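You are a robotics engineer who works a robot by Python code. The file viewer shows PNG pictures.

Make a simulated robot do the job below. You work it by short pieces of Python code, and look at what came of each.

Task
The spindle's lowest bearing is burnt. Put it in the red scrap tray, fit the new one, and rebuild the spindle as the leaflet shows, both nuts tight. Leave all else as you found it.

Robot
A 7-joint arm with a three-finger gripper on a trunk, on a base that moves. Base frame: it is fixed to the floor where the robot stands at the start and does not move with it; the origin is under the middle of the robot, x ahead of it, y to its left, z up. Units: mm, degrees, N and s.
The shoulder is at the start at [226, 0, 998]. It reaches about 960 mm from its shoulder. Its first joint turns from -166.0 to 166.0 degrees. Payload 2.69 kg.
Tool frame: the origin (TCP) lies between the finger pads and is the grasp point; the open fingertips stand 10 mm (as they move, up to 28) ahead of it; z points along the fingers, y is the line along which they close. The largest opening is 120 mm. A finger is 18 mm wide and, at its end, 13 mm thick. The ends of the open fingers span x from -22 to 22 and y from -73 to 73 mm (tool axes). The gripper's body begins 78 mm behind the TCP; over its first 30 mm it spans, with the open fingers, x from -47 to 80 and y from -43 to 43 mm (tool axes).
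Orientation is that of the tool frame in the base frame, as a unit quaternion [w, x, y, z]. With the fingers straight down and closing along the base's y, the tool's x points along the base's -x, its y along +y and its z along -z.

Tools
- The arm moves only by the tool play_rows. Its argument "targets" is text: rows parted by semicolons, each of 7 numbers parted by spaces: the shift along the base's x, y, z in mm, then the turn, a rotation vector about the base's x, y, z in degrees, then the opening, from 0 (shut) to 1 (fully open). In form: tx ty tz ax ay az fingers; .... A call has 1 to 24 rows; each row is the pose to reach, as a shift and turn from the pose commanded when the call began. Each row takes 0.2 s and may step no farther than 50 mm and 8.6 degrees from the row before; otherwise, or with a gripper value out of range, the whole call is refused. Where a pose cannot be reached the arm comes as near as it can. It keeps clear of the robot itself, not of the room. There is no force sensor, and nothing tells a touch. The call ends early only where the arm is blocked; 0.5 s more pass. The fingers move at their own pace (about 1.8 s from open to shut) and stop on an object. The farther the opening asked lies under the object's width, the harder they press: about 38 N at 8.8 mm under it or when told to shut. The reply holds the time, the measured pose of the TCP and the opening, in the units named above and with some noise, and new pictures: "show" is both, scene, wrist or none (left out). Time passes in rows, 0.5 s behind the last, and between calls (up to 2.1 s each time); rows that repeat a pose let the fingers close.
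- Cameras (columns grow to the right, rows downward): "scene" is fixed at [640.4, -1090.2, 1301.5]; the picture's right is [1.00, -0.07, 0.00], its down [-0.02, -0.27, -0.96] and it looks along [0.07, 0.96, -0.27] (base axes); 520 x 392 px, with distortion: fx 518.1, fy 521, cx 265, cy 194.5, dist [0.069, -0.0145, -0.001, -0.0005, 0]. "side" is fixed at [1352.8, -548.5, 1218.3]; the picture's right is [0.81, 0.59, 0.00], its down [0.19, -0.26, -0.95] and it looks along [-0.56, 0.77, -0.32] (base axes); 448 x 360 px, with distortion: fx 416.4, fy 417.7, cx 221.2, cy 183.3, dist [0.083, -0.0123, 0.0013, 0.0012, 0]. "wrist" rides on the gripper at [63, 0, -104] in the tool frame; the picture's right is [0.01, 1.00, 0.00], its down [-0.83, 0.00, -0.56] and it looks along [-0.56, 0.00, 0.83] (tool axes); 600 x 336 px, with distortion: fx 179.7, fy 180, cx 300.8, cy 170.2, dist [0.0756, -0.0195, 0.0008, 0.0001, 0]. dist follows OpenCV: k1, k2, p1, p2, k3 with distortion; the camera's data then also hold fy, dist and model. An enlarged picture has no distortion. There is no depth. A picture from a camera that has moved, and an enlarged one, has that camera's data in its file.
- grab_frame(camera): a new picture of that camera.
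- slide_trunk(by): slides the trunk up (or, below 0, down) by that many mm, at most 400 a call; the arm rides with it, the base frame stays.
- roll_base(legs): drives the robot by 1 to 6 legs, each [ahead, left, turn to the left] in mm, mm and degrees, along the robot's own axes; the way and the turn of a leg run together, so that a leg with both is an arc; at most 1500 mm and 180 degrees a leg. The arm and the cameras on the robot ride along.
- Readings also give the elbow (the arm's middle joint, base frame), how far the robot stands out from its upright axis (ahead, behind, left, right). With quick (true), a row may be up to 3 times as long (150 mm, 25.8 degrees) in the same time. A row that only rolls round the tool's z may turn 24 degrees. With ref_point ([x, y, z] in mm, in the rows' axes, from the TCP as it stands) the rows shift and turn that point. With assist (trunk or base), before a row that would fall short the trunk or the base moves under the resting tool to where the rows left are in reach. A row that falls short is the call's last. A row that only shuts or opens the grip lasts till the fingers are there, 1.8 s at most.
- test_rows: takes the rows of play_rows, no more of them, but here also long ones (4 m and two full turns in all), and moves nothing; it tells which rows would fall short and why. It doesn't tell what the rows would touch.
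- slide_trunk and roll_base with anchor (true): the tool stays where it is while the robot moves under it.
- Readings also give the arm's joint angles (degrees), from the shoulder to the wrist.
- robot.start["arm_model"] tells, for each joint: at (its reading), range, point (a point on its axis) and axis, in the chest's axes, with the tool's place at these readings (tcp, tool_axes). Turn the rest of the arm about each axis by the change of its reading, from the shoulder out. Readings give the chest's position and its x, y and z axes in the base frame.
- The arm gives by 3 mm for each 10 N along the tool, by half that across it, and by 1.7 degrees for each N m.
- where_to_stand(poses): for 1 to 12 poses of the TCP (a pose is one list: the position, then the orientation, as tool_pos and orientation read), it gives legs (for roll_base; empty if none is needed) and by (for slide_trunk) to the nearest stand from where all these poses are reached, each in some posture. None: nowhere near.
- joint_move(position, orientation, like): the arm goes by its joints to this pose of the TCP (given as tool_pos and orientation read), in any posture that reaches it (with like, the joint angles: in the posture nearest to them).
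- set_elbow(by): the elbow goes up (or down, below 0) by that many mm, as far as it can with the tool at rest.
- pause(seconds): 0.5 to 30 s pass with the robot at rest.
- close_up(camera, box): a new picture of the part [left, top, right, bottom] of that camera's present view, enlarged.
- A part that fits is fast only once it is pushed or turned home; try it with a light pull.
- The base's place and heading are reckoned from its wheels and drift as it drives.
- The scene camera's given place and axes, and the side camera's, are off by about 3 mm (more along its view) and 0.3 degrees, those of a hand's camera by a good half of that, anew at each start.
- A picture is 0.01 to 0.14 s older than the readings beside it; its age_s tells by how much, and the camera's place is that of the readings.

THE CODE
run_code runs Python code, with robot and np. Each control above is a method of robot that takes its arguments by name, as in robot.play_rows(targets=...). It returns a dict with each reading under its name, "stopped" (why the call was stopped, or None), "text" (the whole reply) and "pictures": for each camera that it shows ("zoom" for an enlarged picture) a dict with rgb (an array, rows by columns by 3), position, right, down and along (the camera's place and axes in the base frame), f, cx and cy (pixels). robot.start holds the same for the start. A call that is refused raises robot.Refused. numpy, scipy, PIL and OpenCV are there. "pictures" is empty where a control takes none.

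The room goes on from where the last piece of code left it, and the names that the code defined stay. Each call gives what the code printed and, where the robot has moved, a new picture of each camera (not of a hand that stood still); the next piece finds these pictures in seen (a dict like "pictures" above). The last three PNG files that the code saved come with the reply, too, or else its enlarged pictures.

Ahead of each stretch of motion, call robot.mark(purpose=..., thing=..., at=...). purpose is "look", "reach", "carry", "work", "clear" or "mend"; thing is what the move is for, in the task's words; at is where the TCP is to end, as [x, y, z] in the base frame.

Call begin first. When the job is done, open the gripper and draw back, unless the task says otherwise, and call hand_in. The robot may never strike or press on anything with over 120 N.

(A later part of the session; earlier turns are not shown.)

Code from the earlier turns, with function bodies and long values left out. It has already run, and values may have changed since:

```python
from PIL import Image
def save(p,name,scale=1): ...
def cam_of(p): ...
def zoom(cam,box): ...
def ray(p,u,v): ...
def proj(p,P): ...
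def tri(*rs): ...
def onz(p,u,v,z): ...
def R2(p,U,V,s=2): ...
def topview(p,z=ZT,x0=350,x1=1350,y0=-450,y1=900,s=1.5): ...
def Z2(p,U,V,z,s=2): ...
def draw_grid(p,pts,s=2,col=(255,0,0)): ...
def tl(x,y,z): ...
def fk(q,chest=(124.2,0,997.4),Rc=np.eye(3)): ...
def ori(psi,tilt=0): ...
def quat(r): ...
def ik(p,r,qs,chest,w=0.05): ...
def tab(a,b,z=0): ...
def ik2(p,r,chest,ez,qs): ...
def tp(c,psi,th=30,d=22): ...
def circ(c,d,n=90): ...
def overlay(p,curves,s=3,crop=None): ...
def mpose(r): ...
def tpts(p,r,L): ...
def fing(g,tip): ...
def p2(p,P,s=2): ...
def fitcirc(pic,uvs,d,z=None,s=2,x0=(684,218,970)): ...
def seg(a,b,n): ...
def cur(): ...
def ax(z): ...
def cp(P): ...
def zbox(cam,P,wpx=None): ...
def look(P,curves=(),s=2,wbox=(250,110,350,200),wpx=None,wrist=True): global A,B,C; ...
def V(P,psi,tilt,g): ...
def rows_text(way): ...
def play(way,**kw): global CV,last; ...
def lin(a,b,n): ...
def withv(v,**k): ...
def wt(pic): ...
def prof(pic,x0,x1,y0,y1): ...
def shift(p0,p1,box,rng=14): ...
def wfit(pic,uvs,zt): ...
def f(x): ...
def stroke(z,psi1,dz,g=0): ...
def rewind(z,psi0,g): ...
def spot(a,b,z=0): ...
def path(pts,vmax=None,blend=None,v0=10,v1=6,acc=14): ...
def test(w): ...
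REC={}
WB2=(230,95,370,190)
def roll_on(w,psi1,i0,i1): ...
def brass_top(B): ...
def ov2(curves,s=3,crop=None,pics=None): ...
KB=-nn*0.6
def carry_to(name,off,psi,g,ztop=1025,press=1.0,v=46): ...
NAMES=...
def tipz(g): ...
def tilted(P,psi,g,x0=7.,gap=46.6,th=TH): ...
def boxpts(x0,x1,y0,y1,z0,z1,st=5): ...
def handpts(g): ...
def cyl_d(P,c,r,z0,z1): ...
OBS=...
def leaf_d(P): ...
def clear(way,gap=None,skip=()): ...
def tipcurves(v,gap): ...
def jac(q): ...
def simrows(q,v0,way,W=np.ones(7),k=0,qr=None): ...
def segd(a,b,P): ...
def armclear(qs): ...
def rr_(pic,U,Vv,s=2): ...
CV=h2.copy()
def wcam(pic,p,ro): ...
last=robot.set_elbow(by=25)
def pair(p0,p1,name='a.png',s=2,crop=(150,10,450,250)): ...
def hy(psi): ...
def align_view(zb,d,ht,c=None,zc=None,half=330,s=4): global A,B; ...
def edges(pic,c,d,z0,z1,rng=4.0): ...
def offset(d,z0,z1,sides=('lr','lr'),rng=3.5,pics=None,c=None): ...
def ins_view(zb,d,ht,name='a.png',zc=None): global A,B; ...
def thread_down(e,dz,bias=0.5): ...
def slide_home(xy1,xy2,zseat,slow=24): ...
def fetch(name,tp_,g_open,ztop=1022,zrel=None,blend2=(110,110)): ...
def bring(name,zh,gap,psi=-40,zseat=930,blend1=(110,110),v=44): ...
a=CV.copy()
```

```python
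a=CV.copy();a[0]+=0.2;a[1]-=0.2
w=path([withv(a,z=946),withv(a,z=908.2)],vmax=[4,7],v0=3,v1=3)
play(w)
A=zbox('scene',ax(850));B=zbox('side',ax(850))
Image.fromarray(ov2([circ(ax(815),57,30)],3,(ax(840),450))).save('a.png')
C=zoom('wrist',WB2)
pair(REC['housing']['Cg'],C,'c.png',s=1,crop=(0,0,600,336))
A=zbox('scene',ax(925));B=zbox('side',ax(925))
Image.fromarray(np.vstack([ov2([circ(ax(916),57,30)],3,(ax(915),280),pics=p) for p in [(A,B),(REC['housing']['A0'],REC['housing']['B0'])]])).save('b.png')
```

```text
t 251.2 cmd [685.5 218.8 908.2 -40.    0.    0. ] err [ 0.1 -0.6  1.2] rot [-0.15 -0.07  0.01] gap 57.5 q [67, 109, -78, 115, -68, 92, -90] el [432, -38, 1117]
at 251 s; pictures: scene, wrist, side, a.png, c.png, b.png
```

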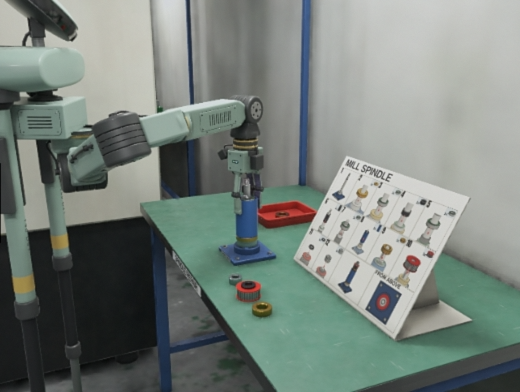

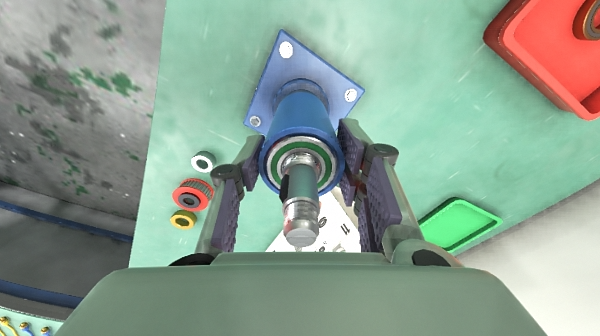

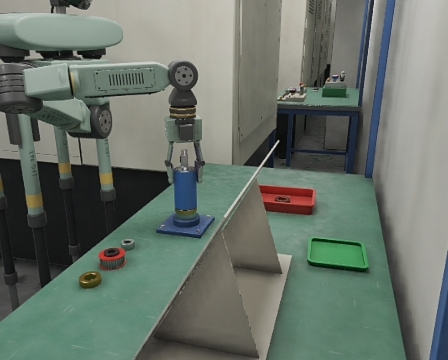

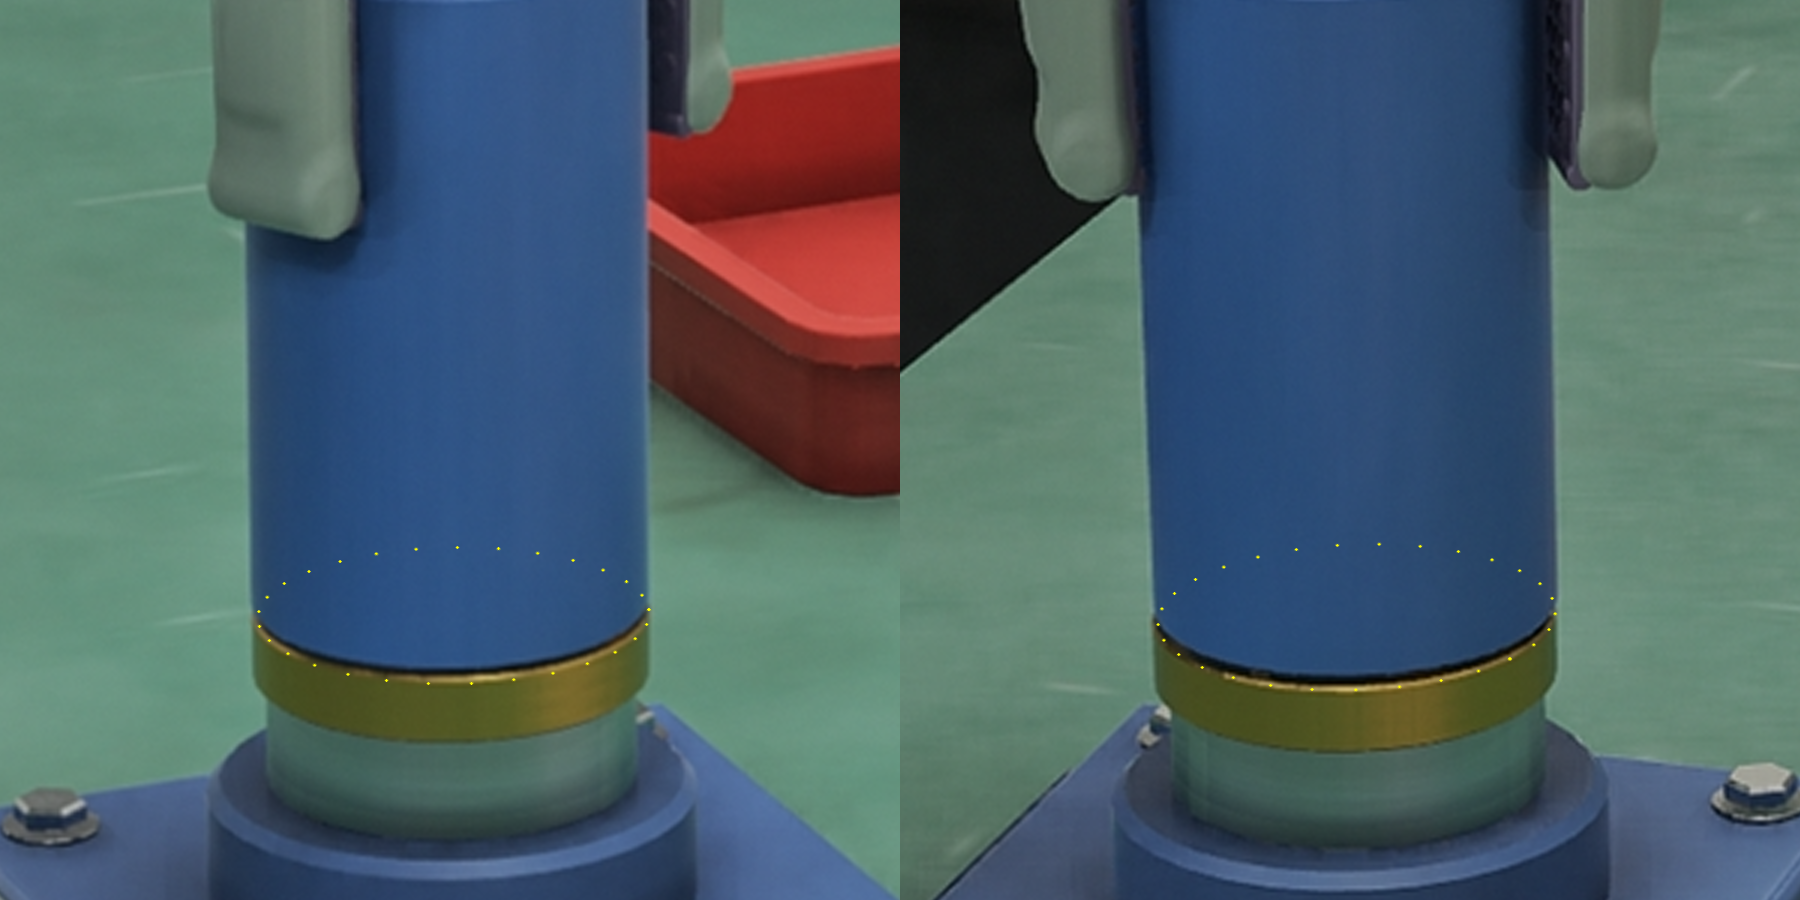

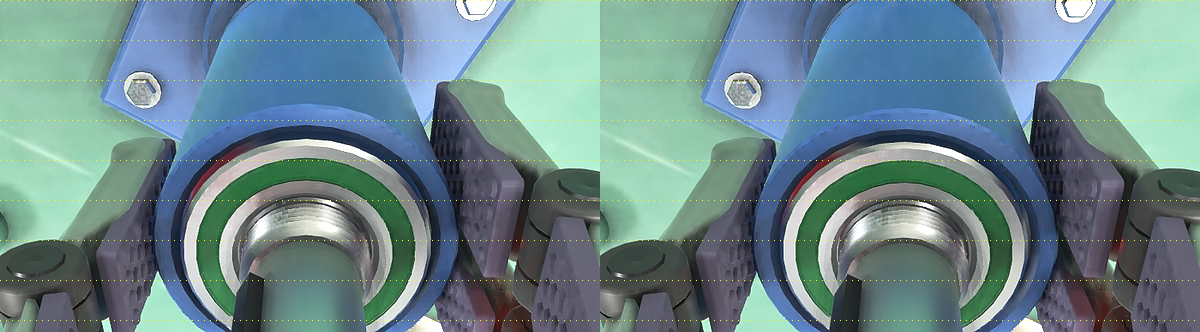

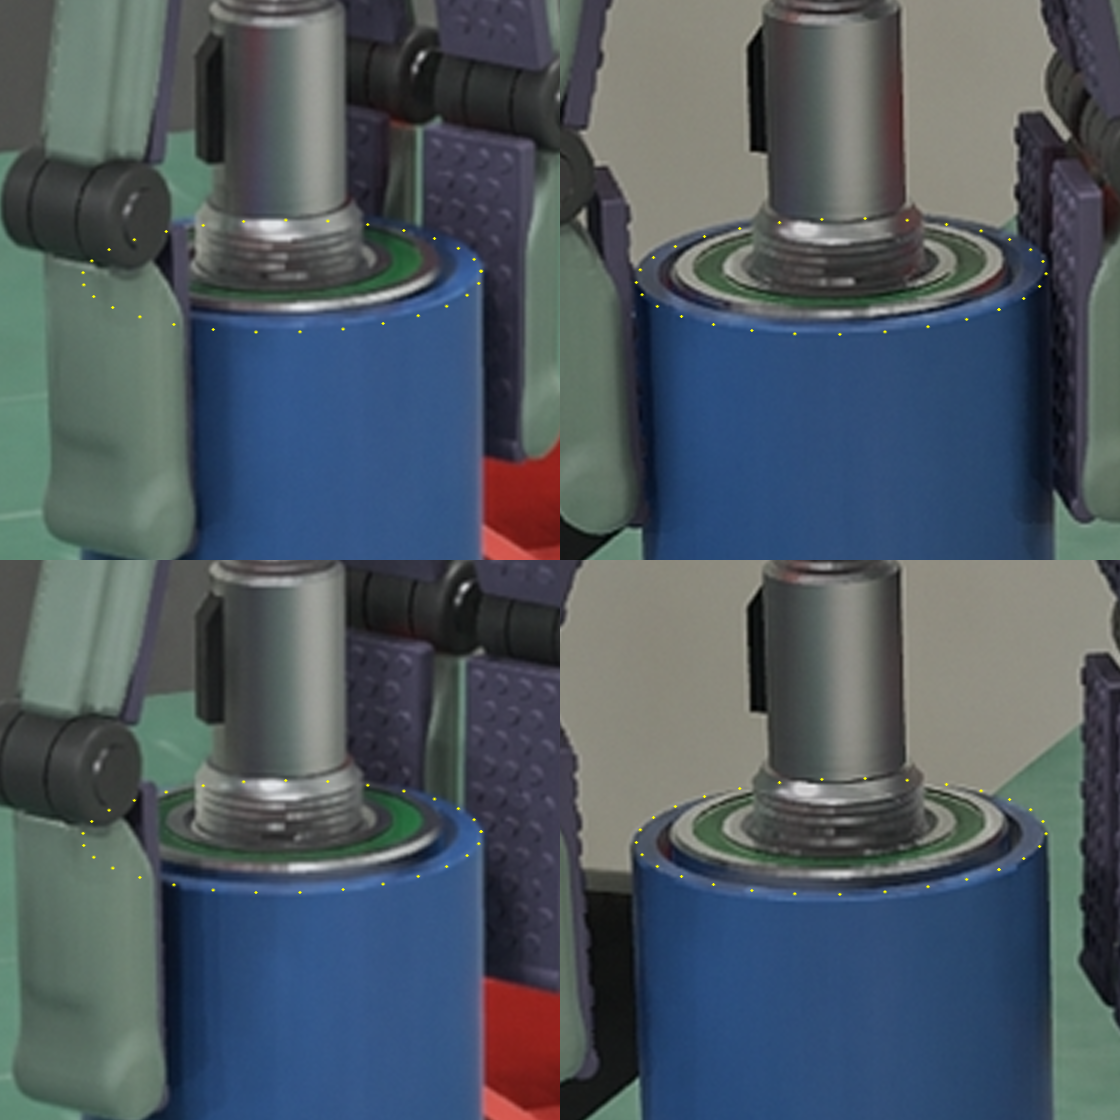

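```python
L=REC['brass']['lay'];h,y=hy(L[3])
cb=np.r_[L[:2],0]-1.75*h
A=zbox('scene',cb+[0,0,768]);B=zbox('side',cb+[0,0,768])
Image.fromarray(ov2([circ(cb+[0,0,761],42,30),circ(cb+[0,0,776],42,30)],3,(cb+[0,0,768],300))).save('a.png')
offset(42,764,772,c=cb)
pair(REC['brass']['Cl0'],REC['brass']['Cl'],'b.png',s=1,crop=(0,0,600,336))
pair(REC['brass']['C0'],REC['brass']['C'],'c.png',s=1,crop=(0,0,600,336))
print(cb,OBS.keys(),fetch.prev, REC['brass']['C']['rgb'].shape,REC['brass']['C']['f'],REC['brass']['Cl']['f'])
```

```text
A [ 0.7  55.77  1.2  38.63]
  B [-1.49 73.75 -0.81 50.54]
  offset from the shaft [ 1.27 -1.72]
[706.14 -98.04   0.  ] dict_keys(['shaft25', 'shaft19', 'shaft16', 'key', 'boss', 'housing', 'pulley', 'nut', 'brass']) top bearing (332, 600, 3) 634.9 634.9
at 251 s; pictures: a.png, b.png, c.png
```

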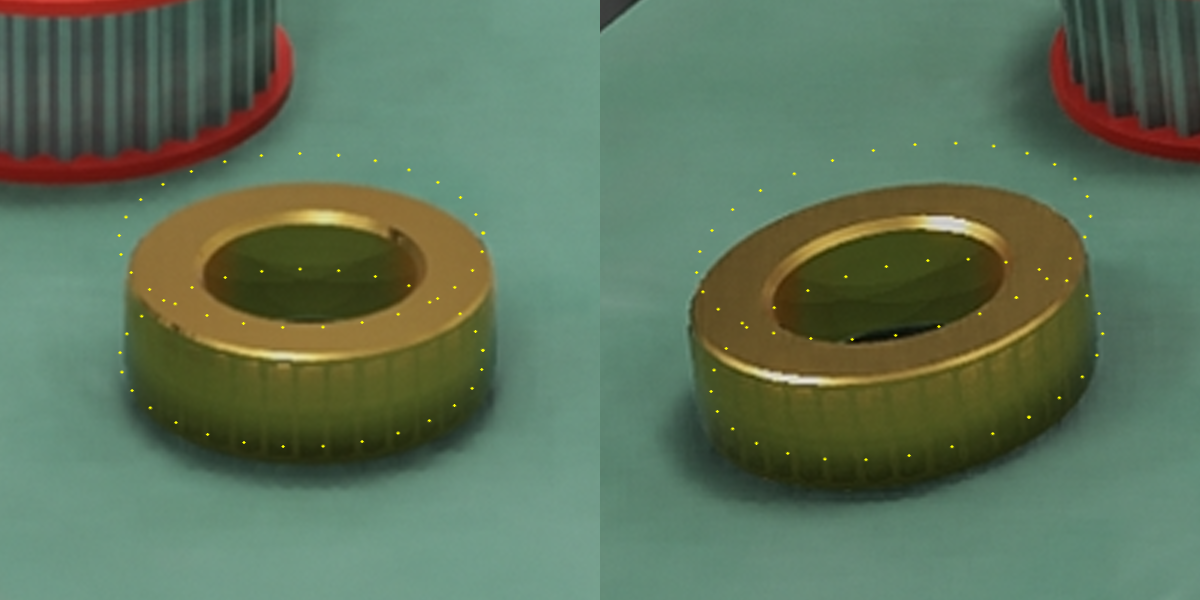

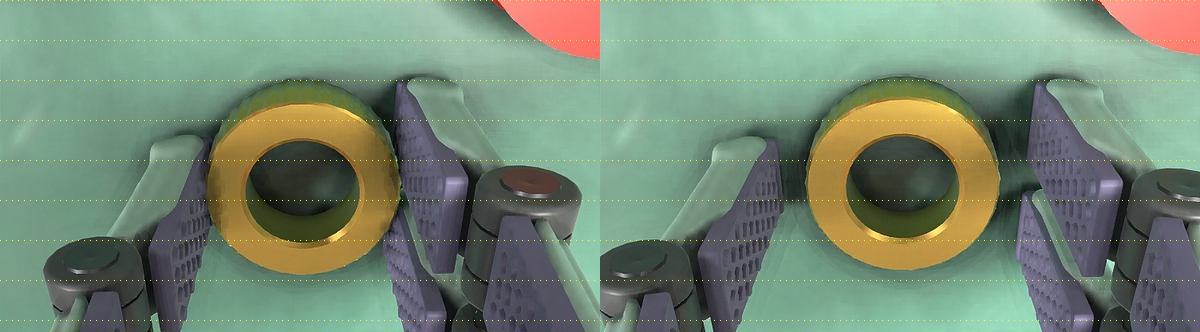

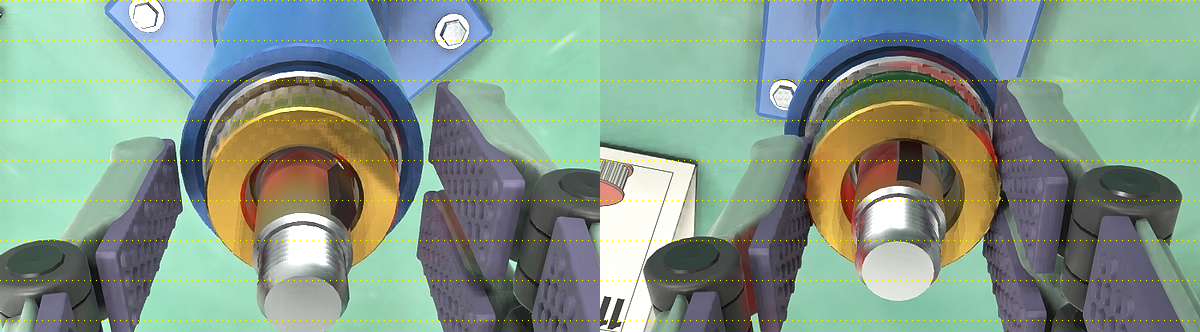

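```python
play([withv(CV,z=906.3)])
OBS.pop('housing')
fetch.prev=NAMES['housing']
tp_=V(np.r_[(L[:3]-1.6*h)[:2],789.3],-30,0,56)
fetch('brass',tp_,74,ztop=1022,zrel=907)
C=zoom('wrist',WB2)
pair(REC['brass']['Cl'],C,'c.png',s=1,crop=(0,0,600,336))
print(shift(REC['brass']['Cl'],C,(215,95,390,275)))
A=zbox('scene',ax(925));B=zbox('side',ax(925))
Image.fromarray(np.vstack([ov2([circ(ax(916),57,30)],3,(ax(915),280),pics=p) for p in [(A,B),(REC['housing']['A0'],REC['housing']['B0'])]])).save('b.png')
A=zbox('scene',ax(850));B=zbox('side',ax(850))
Image.fromarray(ov2([circ(ax(815),57,30)],3,(ax(820),300))).save('a.png')
```

```text
t 251.5 cmd [685.5 218.8 906.3 -40.    0.    0. ] err [ 0.1 -0.6  3.1] rot [-0.15 -0.07  0.01] gap 57.5 q [67, 109, -78, 114, -68, 92, -90] el [433, -39, 1117]
t 252.3 cmd [685.5 218.8 907.  -40.    0.   74. ] err [ 0.  -0.1 -0.2] rot [-0.15 -0.07  0.01] gap 73.6 q [67, 109, -78, 115, -68, 92, -90] el [431, -39, 1116]
17 every row is in reach {'shaft25': 22.3, 'shaft19': 24.2, 'shaft16': 18.1, 'key': 23.5, 'pulley': 11.0, 'brass': 7.0, 'table': 1.8}
t 256.2 cmd [706.3 -98.1 789.3 -30.    0.   56. ] err [-0.4 -0.7 -1.5] rot [-0.19  0.17 -0.38] gap 56.6 q [83, 94, -88, 88, -87, 92, -145] el [349, -92, 1010]
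(array([-5.35,  9.92]), 0.9665161371231079)
at 256 s; pictures: scene, wrist, side, c.png, b.png, a.png
```

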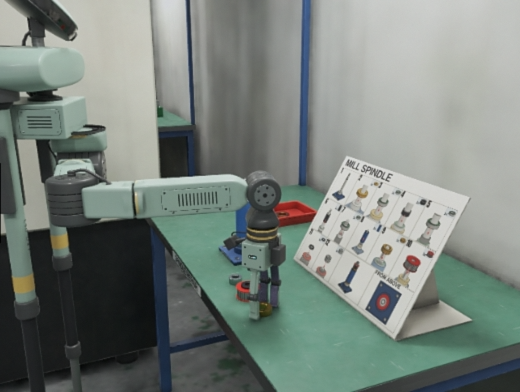

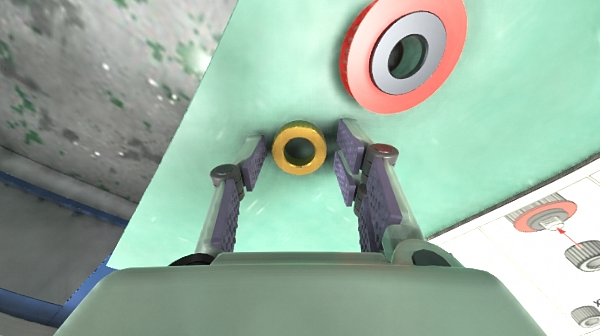

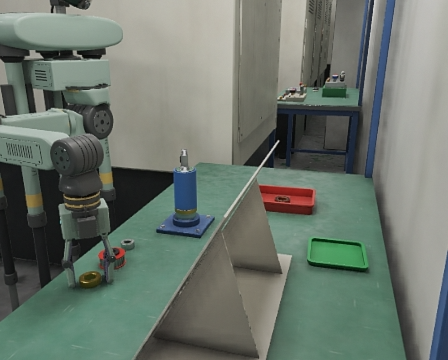

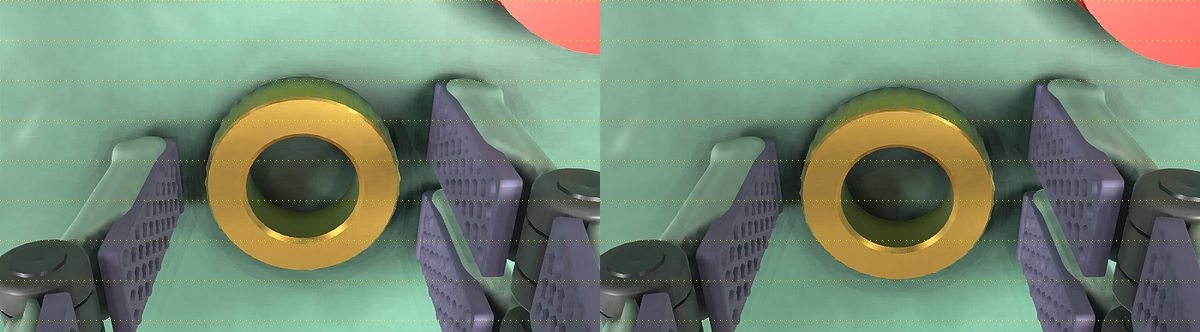

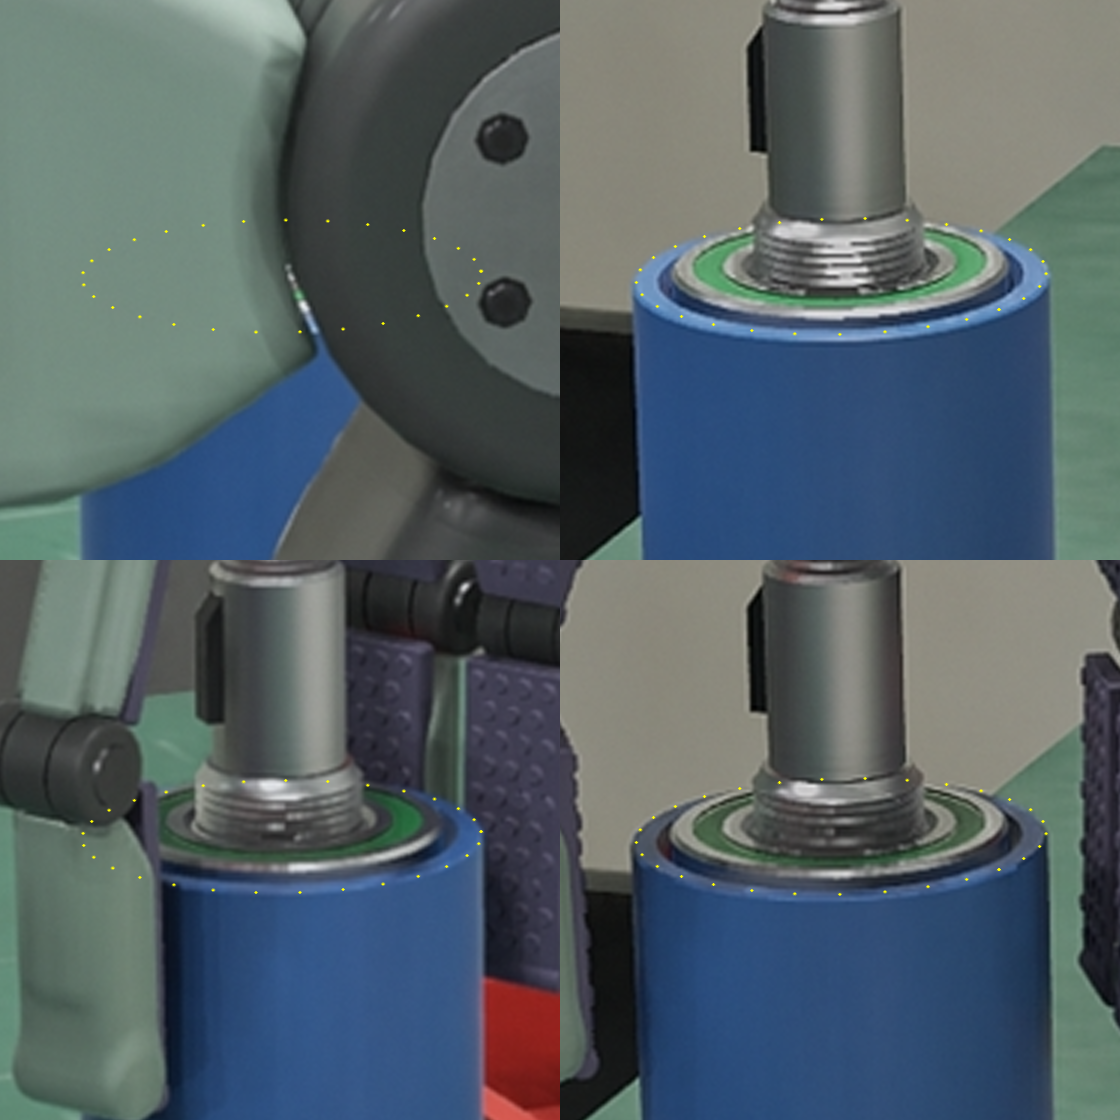

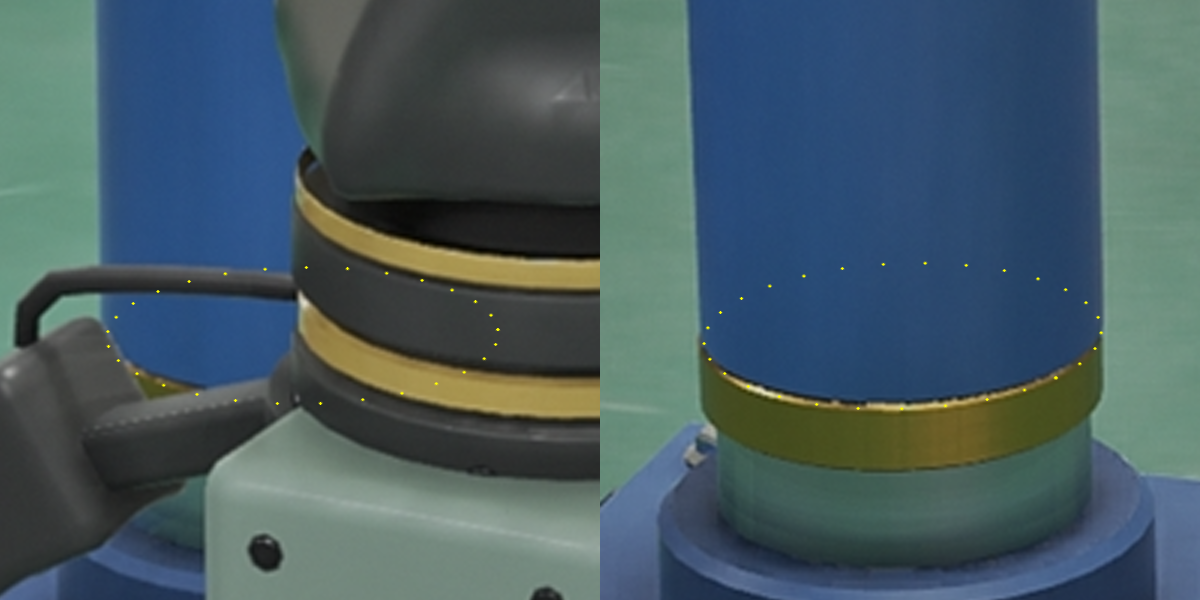

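```python
a=CV.copy();a[:3]+=-0.7*y;a[2]=789.5
robot.mark(purpose='reach',thing=NAMES['brass'],at=a[:3].tolist())
play([withv(a,g=50),withv(a,g=0)]);assert abs(last['finger_gap']-40.8)<1.8
REC['brass']['Cp']=zoom('wrist',WB2)
OBS.pop('brass')
zh=1005;hv=V(ax(zh),32,0,0)
w=path([withv(CV,z=zh+16),withv(hv,z=zh+16),hv],vmax=[44,44,12],blend=[(110,110),(35,8)],v0=6,v1=5,acc=12)
t=test(w);print(len(w),t,clear(w,41));print(np.round(w)[:,:4])
pair(REC['brass']['C0'],REC['brass']['Cp'],'c.png',s=1,crop=(0,0,600,336))
```

```text
t 257.3 cmd [705.9 -98.7 789.5 -30.    0.    0. ] err [-0.3  0.4 -0.9] rot [-0.25 -0.05  0.09] gap 41.0 q [83, 94, -88, 88, -87, 92, -146] el [349, -92, 1010]
16 every row is in reach {'shaft19': 23.9, 'shaft16': 13.5, 'key': 27.9, 'pulley': 13.7, 'table': 3.8}
[[ 706.  -99.  801.  -30.]
 [ 706.  -99.  824.  -30.]
 [ 706.  -99.  858.  -30.]
 [ 706.  -99.  900.  -30.]
 [ 706.  -96.  943.  -30.]
 [ 705.  -82.  983.  -27.]
 [ 703.  -51. 1011.  -21.]
 [ 701.  -13. 1021.  -13.]
 [ 698.   25. 1021.   -6.]
 [ 696.   63. 1021.    2.]
 [ 694.  101. 1021.    9.]
 [ 692.  139. 1021.   16.]
 [ 689.  175. 1021.   24.]
 [ 688.  202. 1020.   29.]
 [ 687.  218. 1015.   32.]
 [ 687.  218. 1005.   32.]]
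at 257 s; pictures: scene, wrist, side, c.png
```

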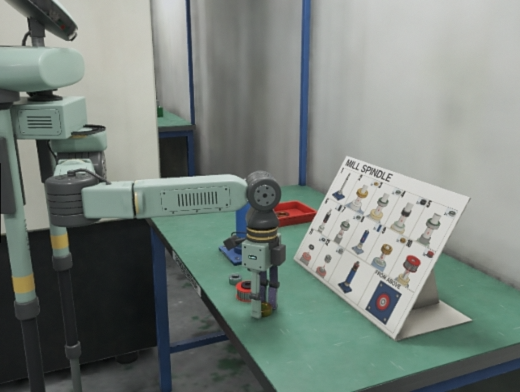

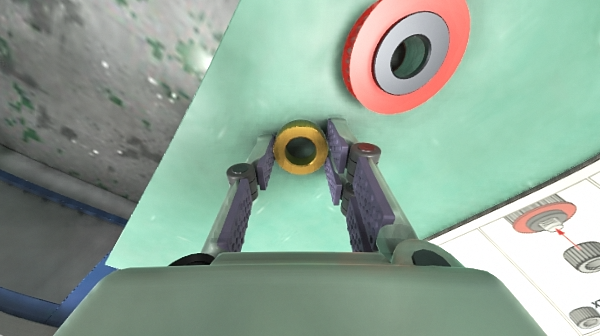

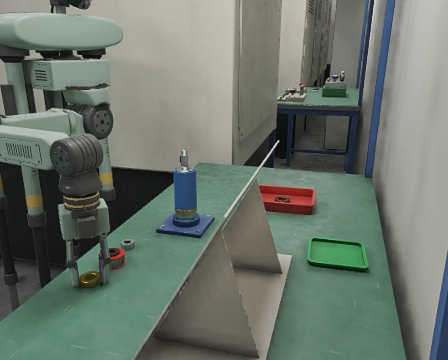

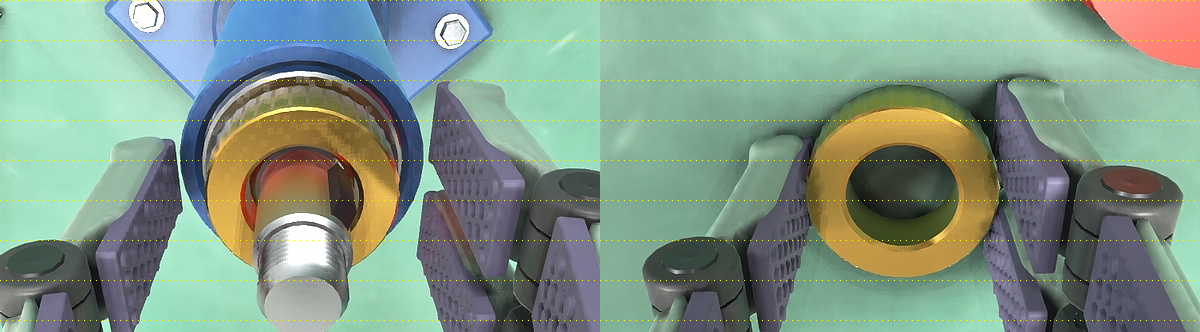

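```python
robot.mark(purpose='carry',thing=NAMES['brass'],at=ax(953).tolist())
play(w)
align_view(975.5,42,15)
C=zoom('wrist',WB2);pair(REC['brass']['Cp'],C,'c.png',s=1,crop=(0,0,600,336))
e=offset(42,979,987)
```

```text
t 260.9 cmd [ 686.8  218.4 1005.    32.     0.     0. ] err [ 1.1 -0.4 -0.3] rot [-0.14  0.08 -0.09] gap 41.0 q [63, 110, -66, 106, -64, 106, -161] el [447, -23, 1123]
  A [-0.28 42.77  3.05  3.75]
  B [ -0.19 146.33   3.13  29.23]
  offset from the shaft [1.84 0.82]
at 261 s; pictures: scene, wrist, side, a.png, c.png
```

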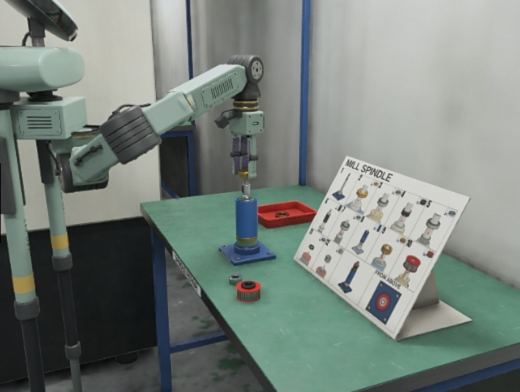

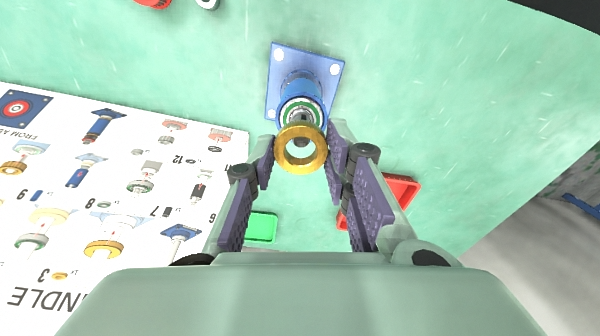

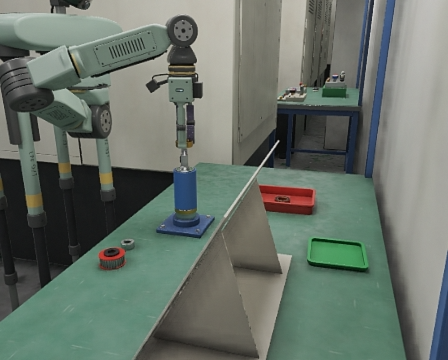

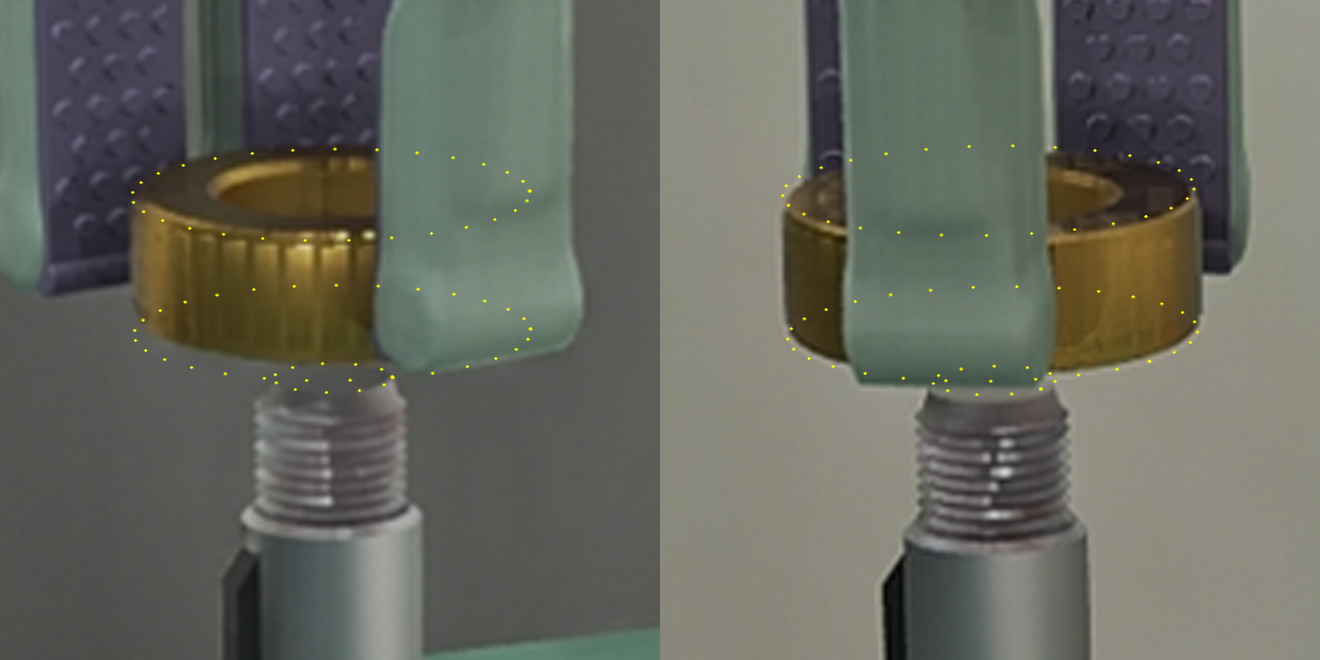

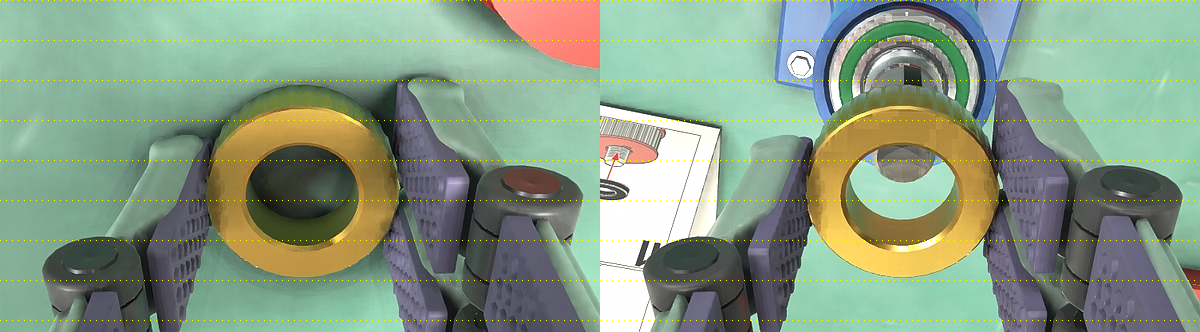

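```python
a=CV.copy();a[:3]+=np.array([-0.2,-0.3,0])+0.8*KB
play(path([withv(a,z=998),withv(a,z=986),withv(a,z=976),withv(a,z=955)],vmax=[9,9,5,9],v0=5,v1=4))
A=zbox('scene',ax(940));B=zbox('side',ax(940))
Image.fromarray(np.vstack([ov2([circ(ax(926.5),42,30),circ(ax(941.2),42,30)],4,(ax(935),300),pics=p) for p in [(A,B),(REC['brass']['A'],REC['brass']['B'])]])).save('a.png')
C=zoom('wrist',WB2);pair(REC['brass']['Cp'],C,'c.png',s=1,crop=(0,0,600,336))
print(brass_top(B),brass_top(REC['brass']['B']))
```

```text
t 262.7 cmd [686.1 217.9 955.   32.    0.    0. ] err [ 1.   0.9 -0.9] rot [ 0.    0.   -0.09] gap 41.0 q [64, 106, -70, 111, -68, 103, -160] el [447, -33, 1097]
178.4555628927099 170.84007657717794
at 263 s; pictures: scene, wrist, side, a.png, c.png
```

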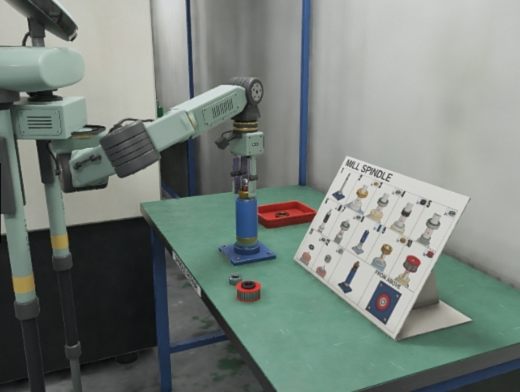

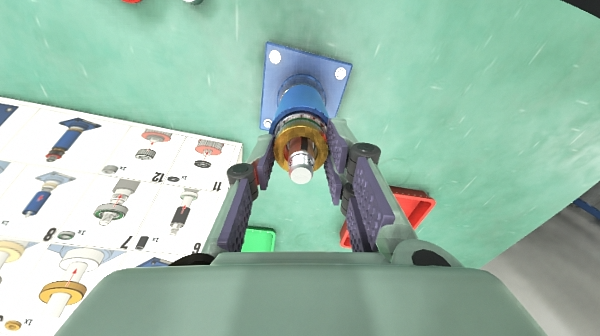

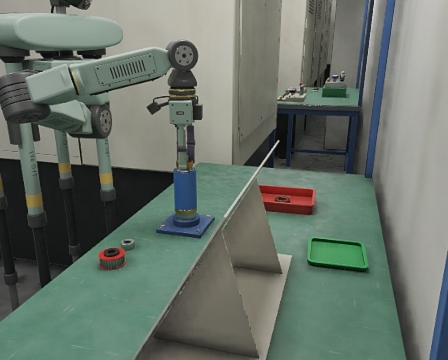

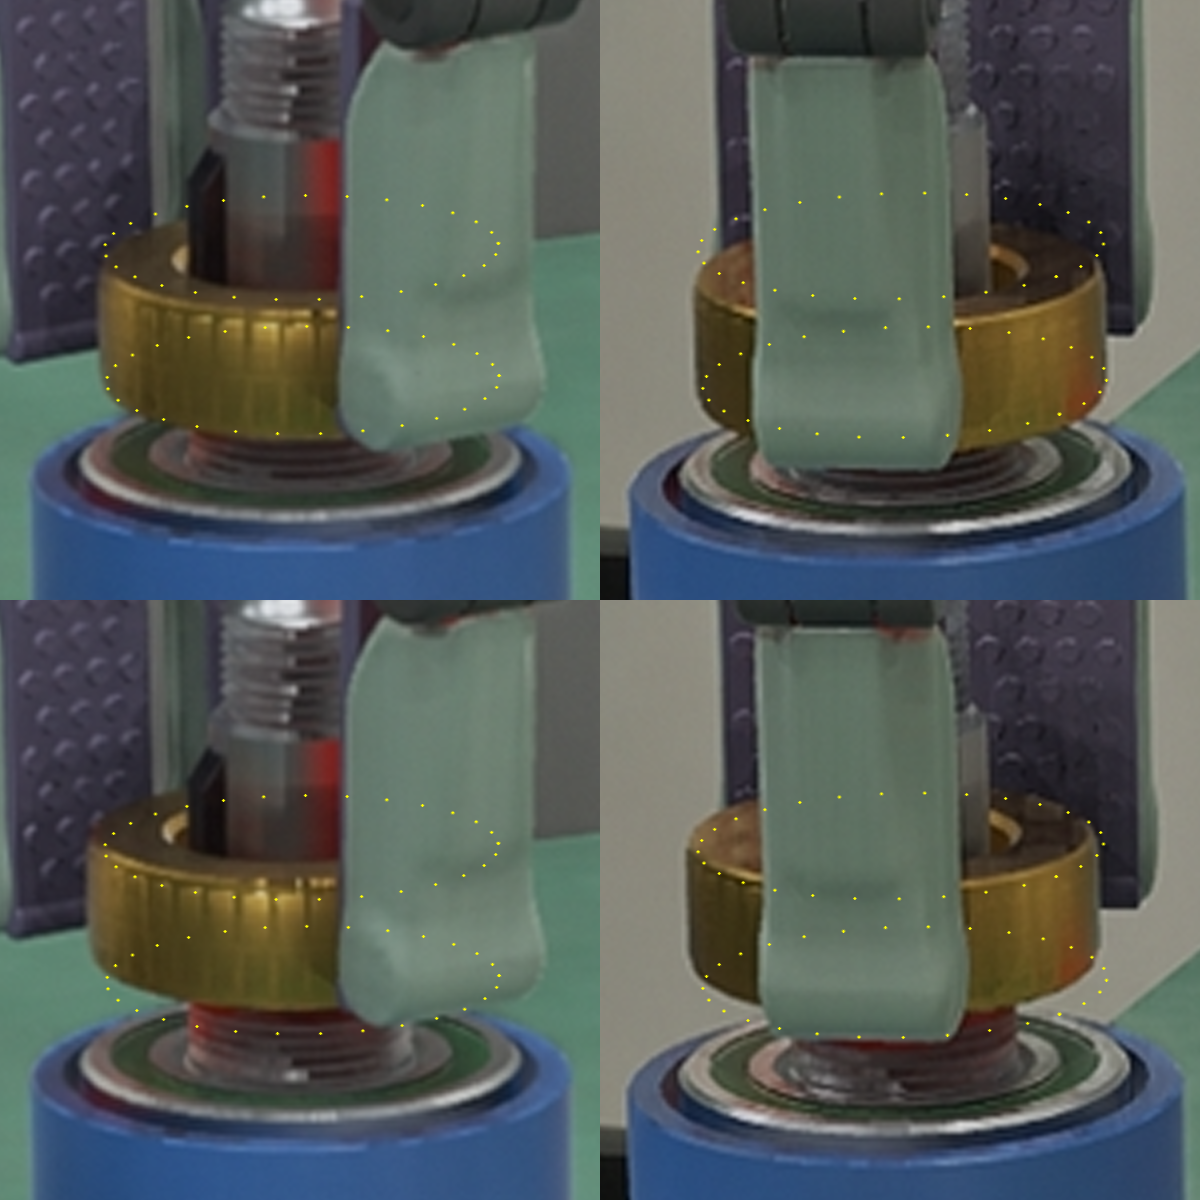

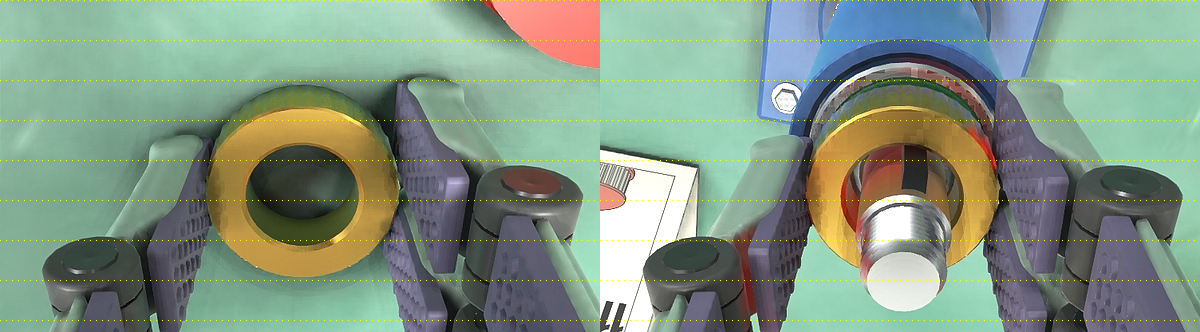

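```python
CV[3]+=360
robot.mark(purpose='work',thing=NAMES['brass'],at=ax(950).tolist())
a=V(ax(952)+[-0.3,-0.2,0],392,0,0)
w=[a]+lin(a,V(ax(950.4),68,0,0),14)
play(w)
A=zbox('scene',ax(940));B=zbox('side',ax(940));A1,B1=A,B
Image.fromarray(ov2([circ(ax(917.5),42,30),circ(ax(932.2),42,30)],4,(ax(935),300))).save('a.png')
C=zoom('wrist',WB2);pair(REC['brass']['Cp'],C,'c.png',s=1,crop=(0,0,600,336))
print(brass_top(B))
```

```text
t 266.1 cmd [686.8 218.4 950.4  68.    0.    0. ] err [ 0.6 -0.2  2.1] rot [-0.25 -0.03 -0.17] gap 41.0 q [68, 116, -76, 111, -61, 93, 159] el [422, -28, 1154]
120.67273251394964
at 266 s; pictures: scene, wrist, side, a.png, c.png
```

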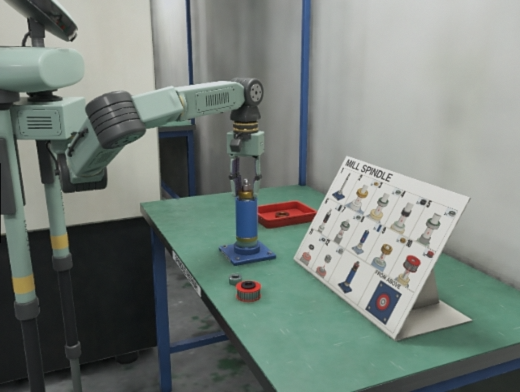

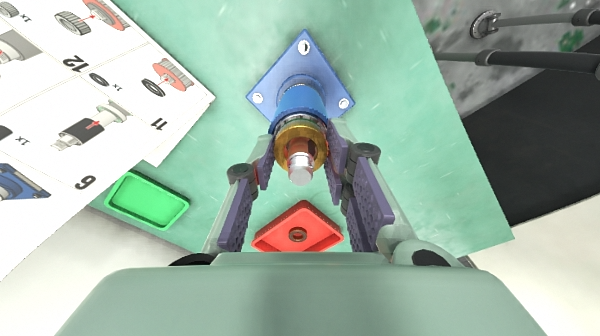

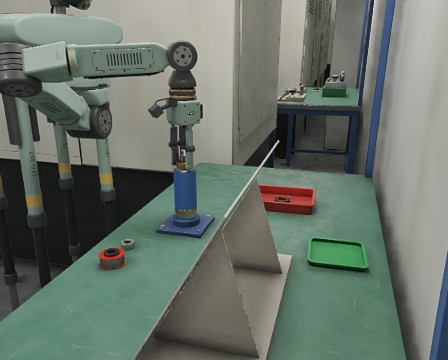

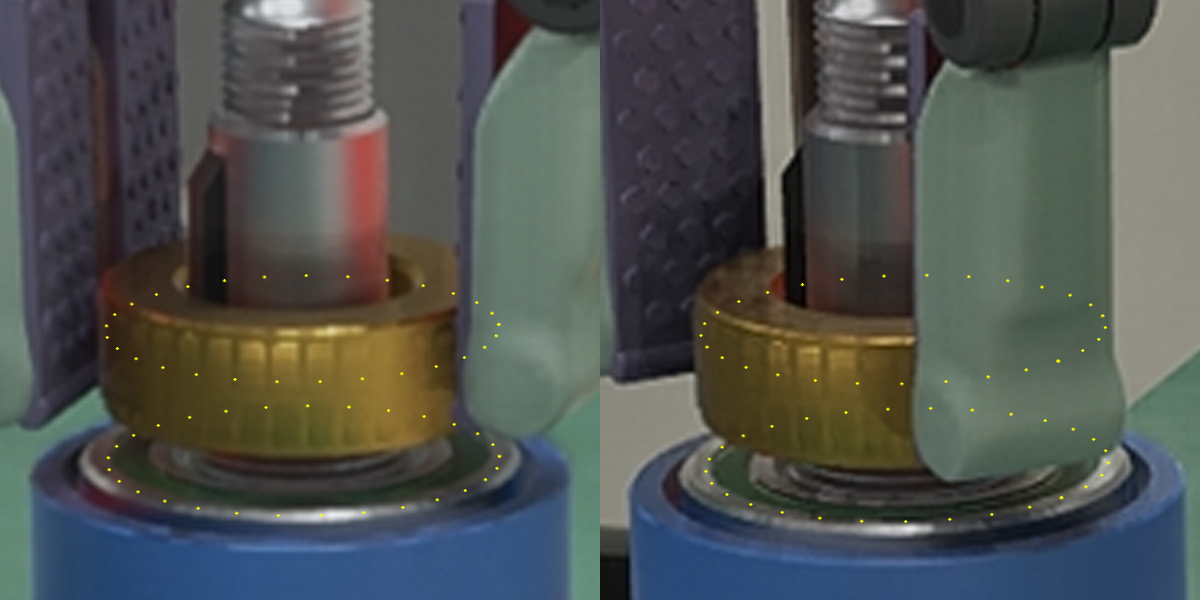

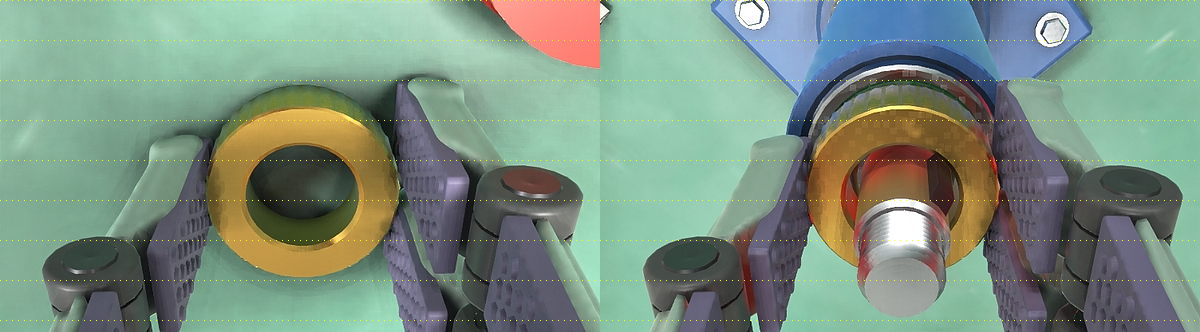

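```python
def rewind2(z,psi0,g):
    a=V(ax(z),CV[3],0,g);w=[a]
    w+=lin(a,withv(a,psi=psi0),int(np.ceil(abs(psi0-a[3])/23.5)))
    return play(w)
rewind2(952.3,392,53)
A=zbox('scene',ax(940));B=zbox('side',ax(940))
Image.fromarray(np.vstack([ov2([circ(ax(917.5),42,30),circ(ax(932.2),42,30)],4,(ax(935),300),pics=p) for p in [(A,B),(REC['brass']['A0'],REC['brass']['B0'])]])).save('a.png')
print(brass_top(B))
```

```text
t 269.7 cmd [686.8 218.4 952.3 392.    0.   53. ] err [0.8 0.4 0.3] rot [0.08 0.14 0.16] gap 53.2 q [63, 103, -68, 111, -70, 105, -159] el [452, -35, 1081]
181.91881041158643
at 270 s; pictures: scene, wrist, side, a.png
```

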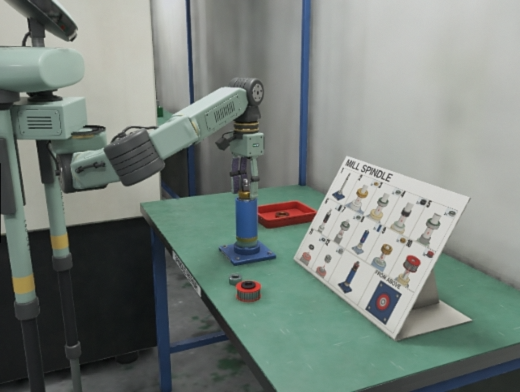

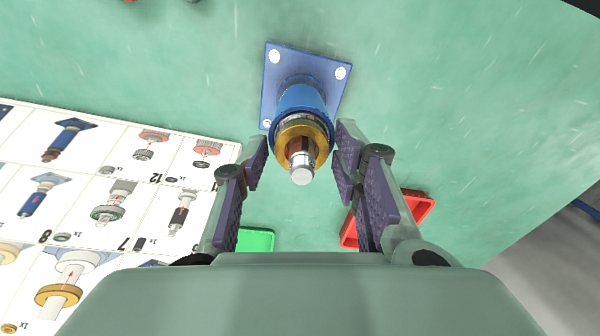

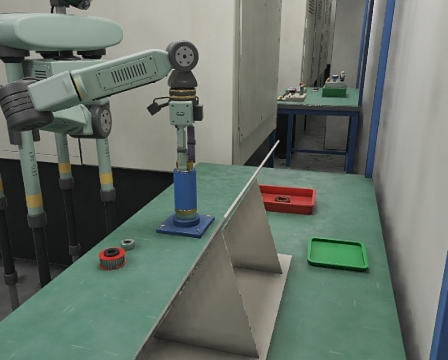

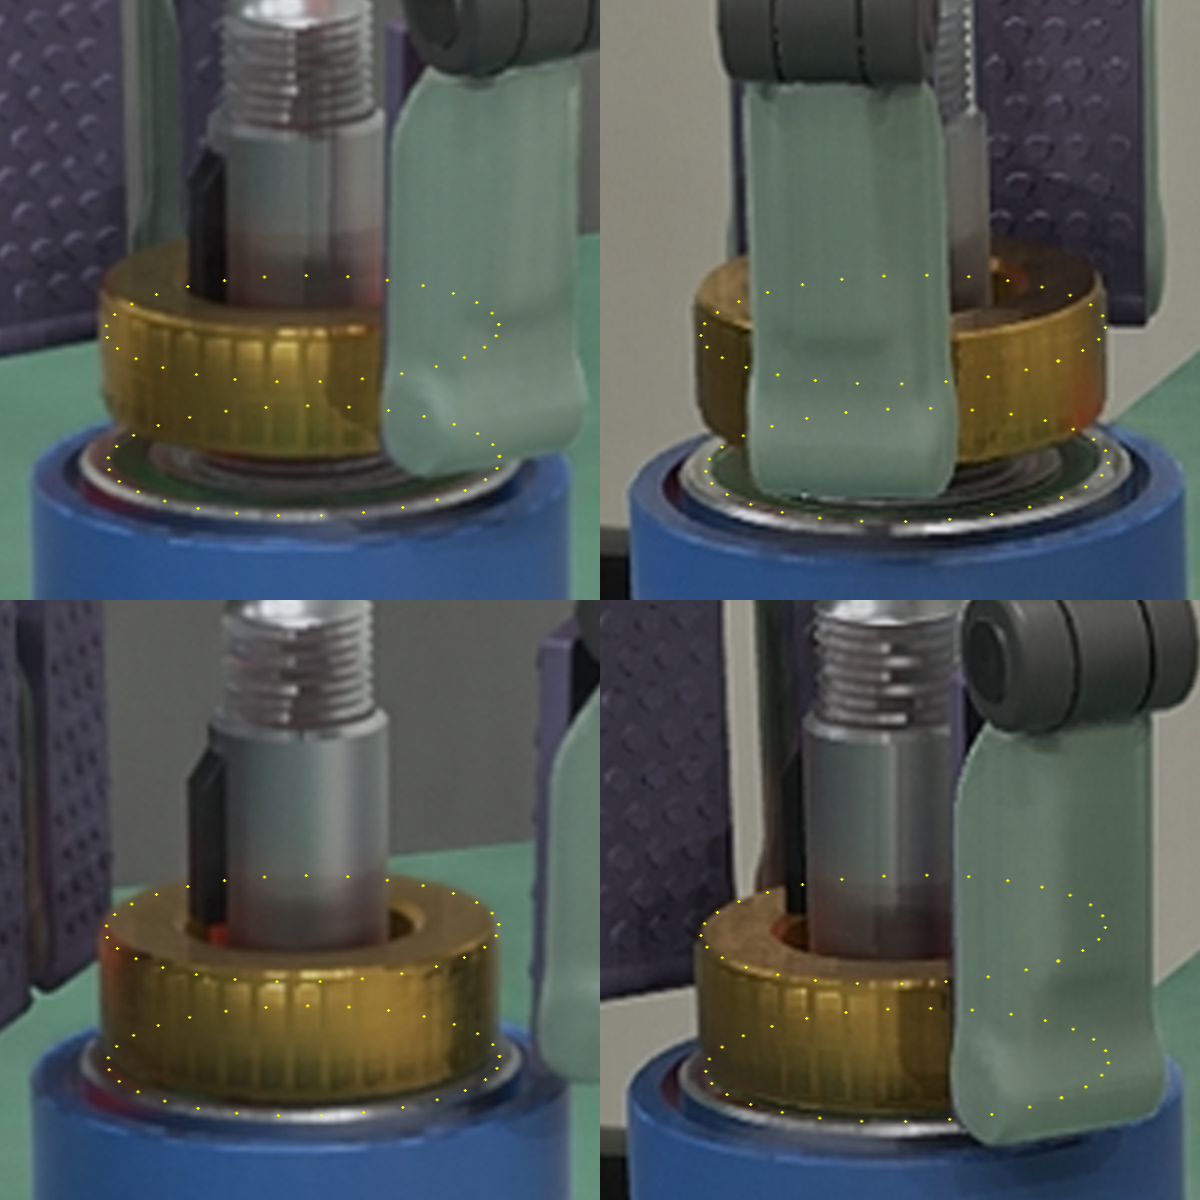

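```python
def stroke2(z1,psi1,step=23.5):
    a=withv(CV,g=0)
    return play([a]+lin(a,V(ax(z1),psi1,0,0),int(np.ceil(abs(psi1-a[3])/step))))
stroke2(950.0,68)
rewind2(950.5,392,53)
B=zbox('side',ax(940));print(brass_top(B))
stroke2(948.5,68)
rewind2(949.2,392,53)
A=zbox('scene',ax(940));B=zbox('side',ax(940))
Image.fromarray(np.vstack([ov2([circ(ax(917.5),42,30),circ(ax(932.2),42,30)],4,(ax(935),300),pics=p) for p in [(A,B),(REC['brass']['A0'],REC['brass']['B0'])]])).save('a.png')
print(brass_top(B))
```

```text
t 273.7 cmd [686.8 218.4 950.   68.    0.    0. ] err [0.3 0.7 1. ] rot [ 0.16 -0.03 -0.17] gap 40.9 q [68, 116, -76, 111, -61, 92, 159] el [420, -26, 1153]
t 277.6 cmd [686.8 218.4 950.5 392.    0.   53. ] err [-0.6 -0.9  1.2] rot [0.11 0.03 0.27] gap 53.1 q [64, 103, -68, 111, -69, 105, -160] el [450, -40, 1082]
185.24715009913865
t 281.7 cmd [686.8 218.4 948.5  68.    0.    0. ] err [-0.2 -1.1  0.4] rot [-0.13 -0.22 -0.17] gap 40.9 q [68, 116, -77, 111, -61, 92, 159] el [419, -23, 1154]
t 285.5 cmd [686.8 218.4 949.2 392.    0.   53. ] err [ 2.1 -0.4 -0.6] rot [0.22 0.06 0.16] gap 53.1 q [64, 104, -69, 111, -69, 104, -160] el [450, -35, 1086]
188.3002173615307
at 285 s; pictures: scene, wrist, side, a.png
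```

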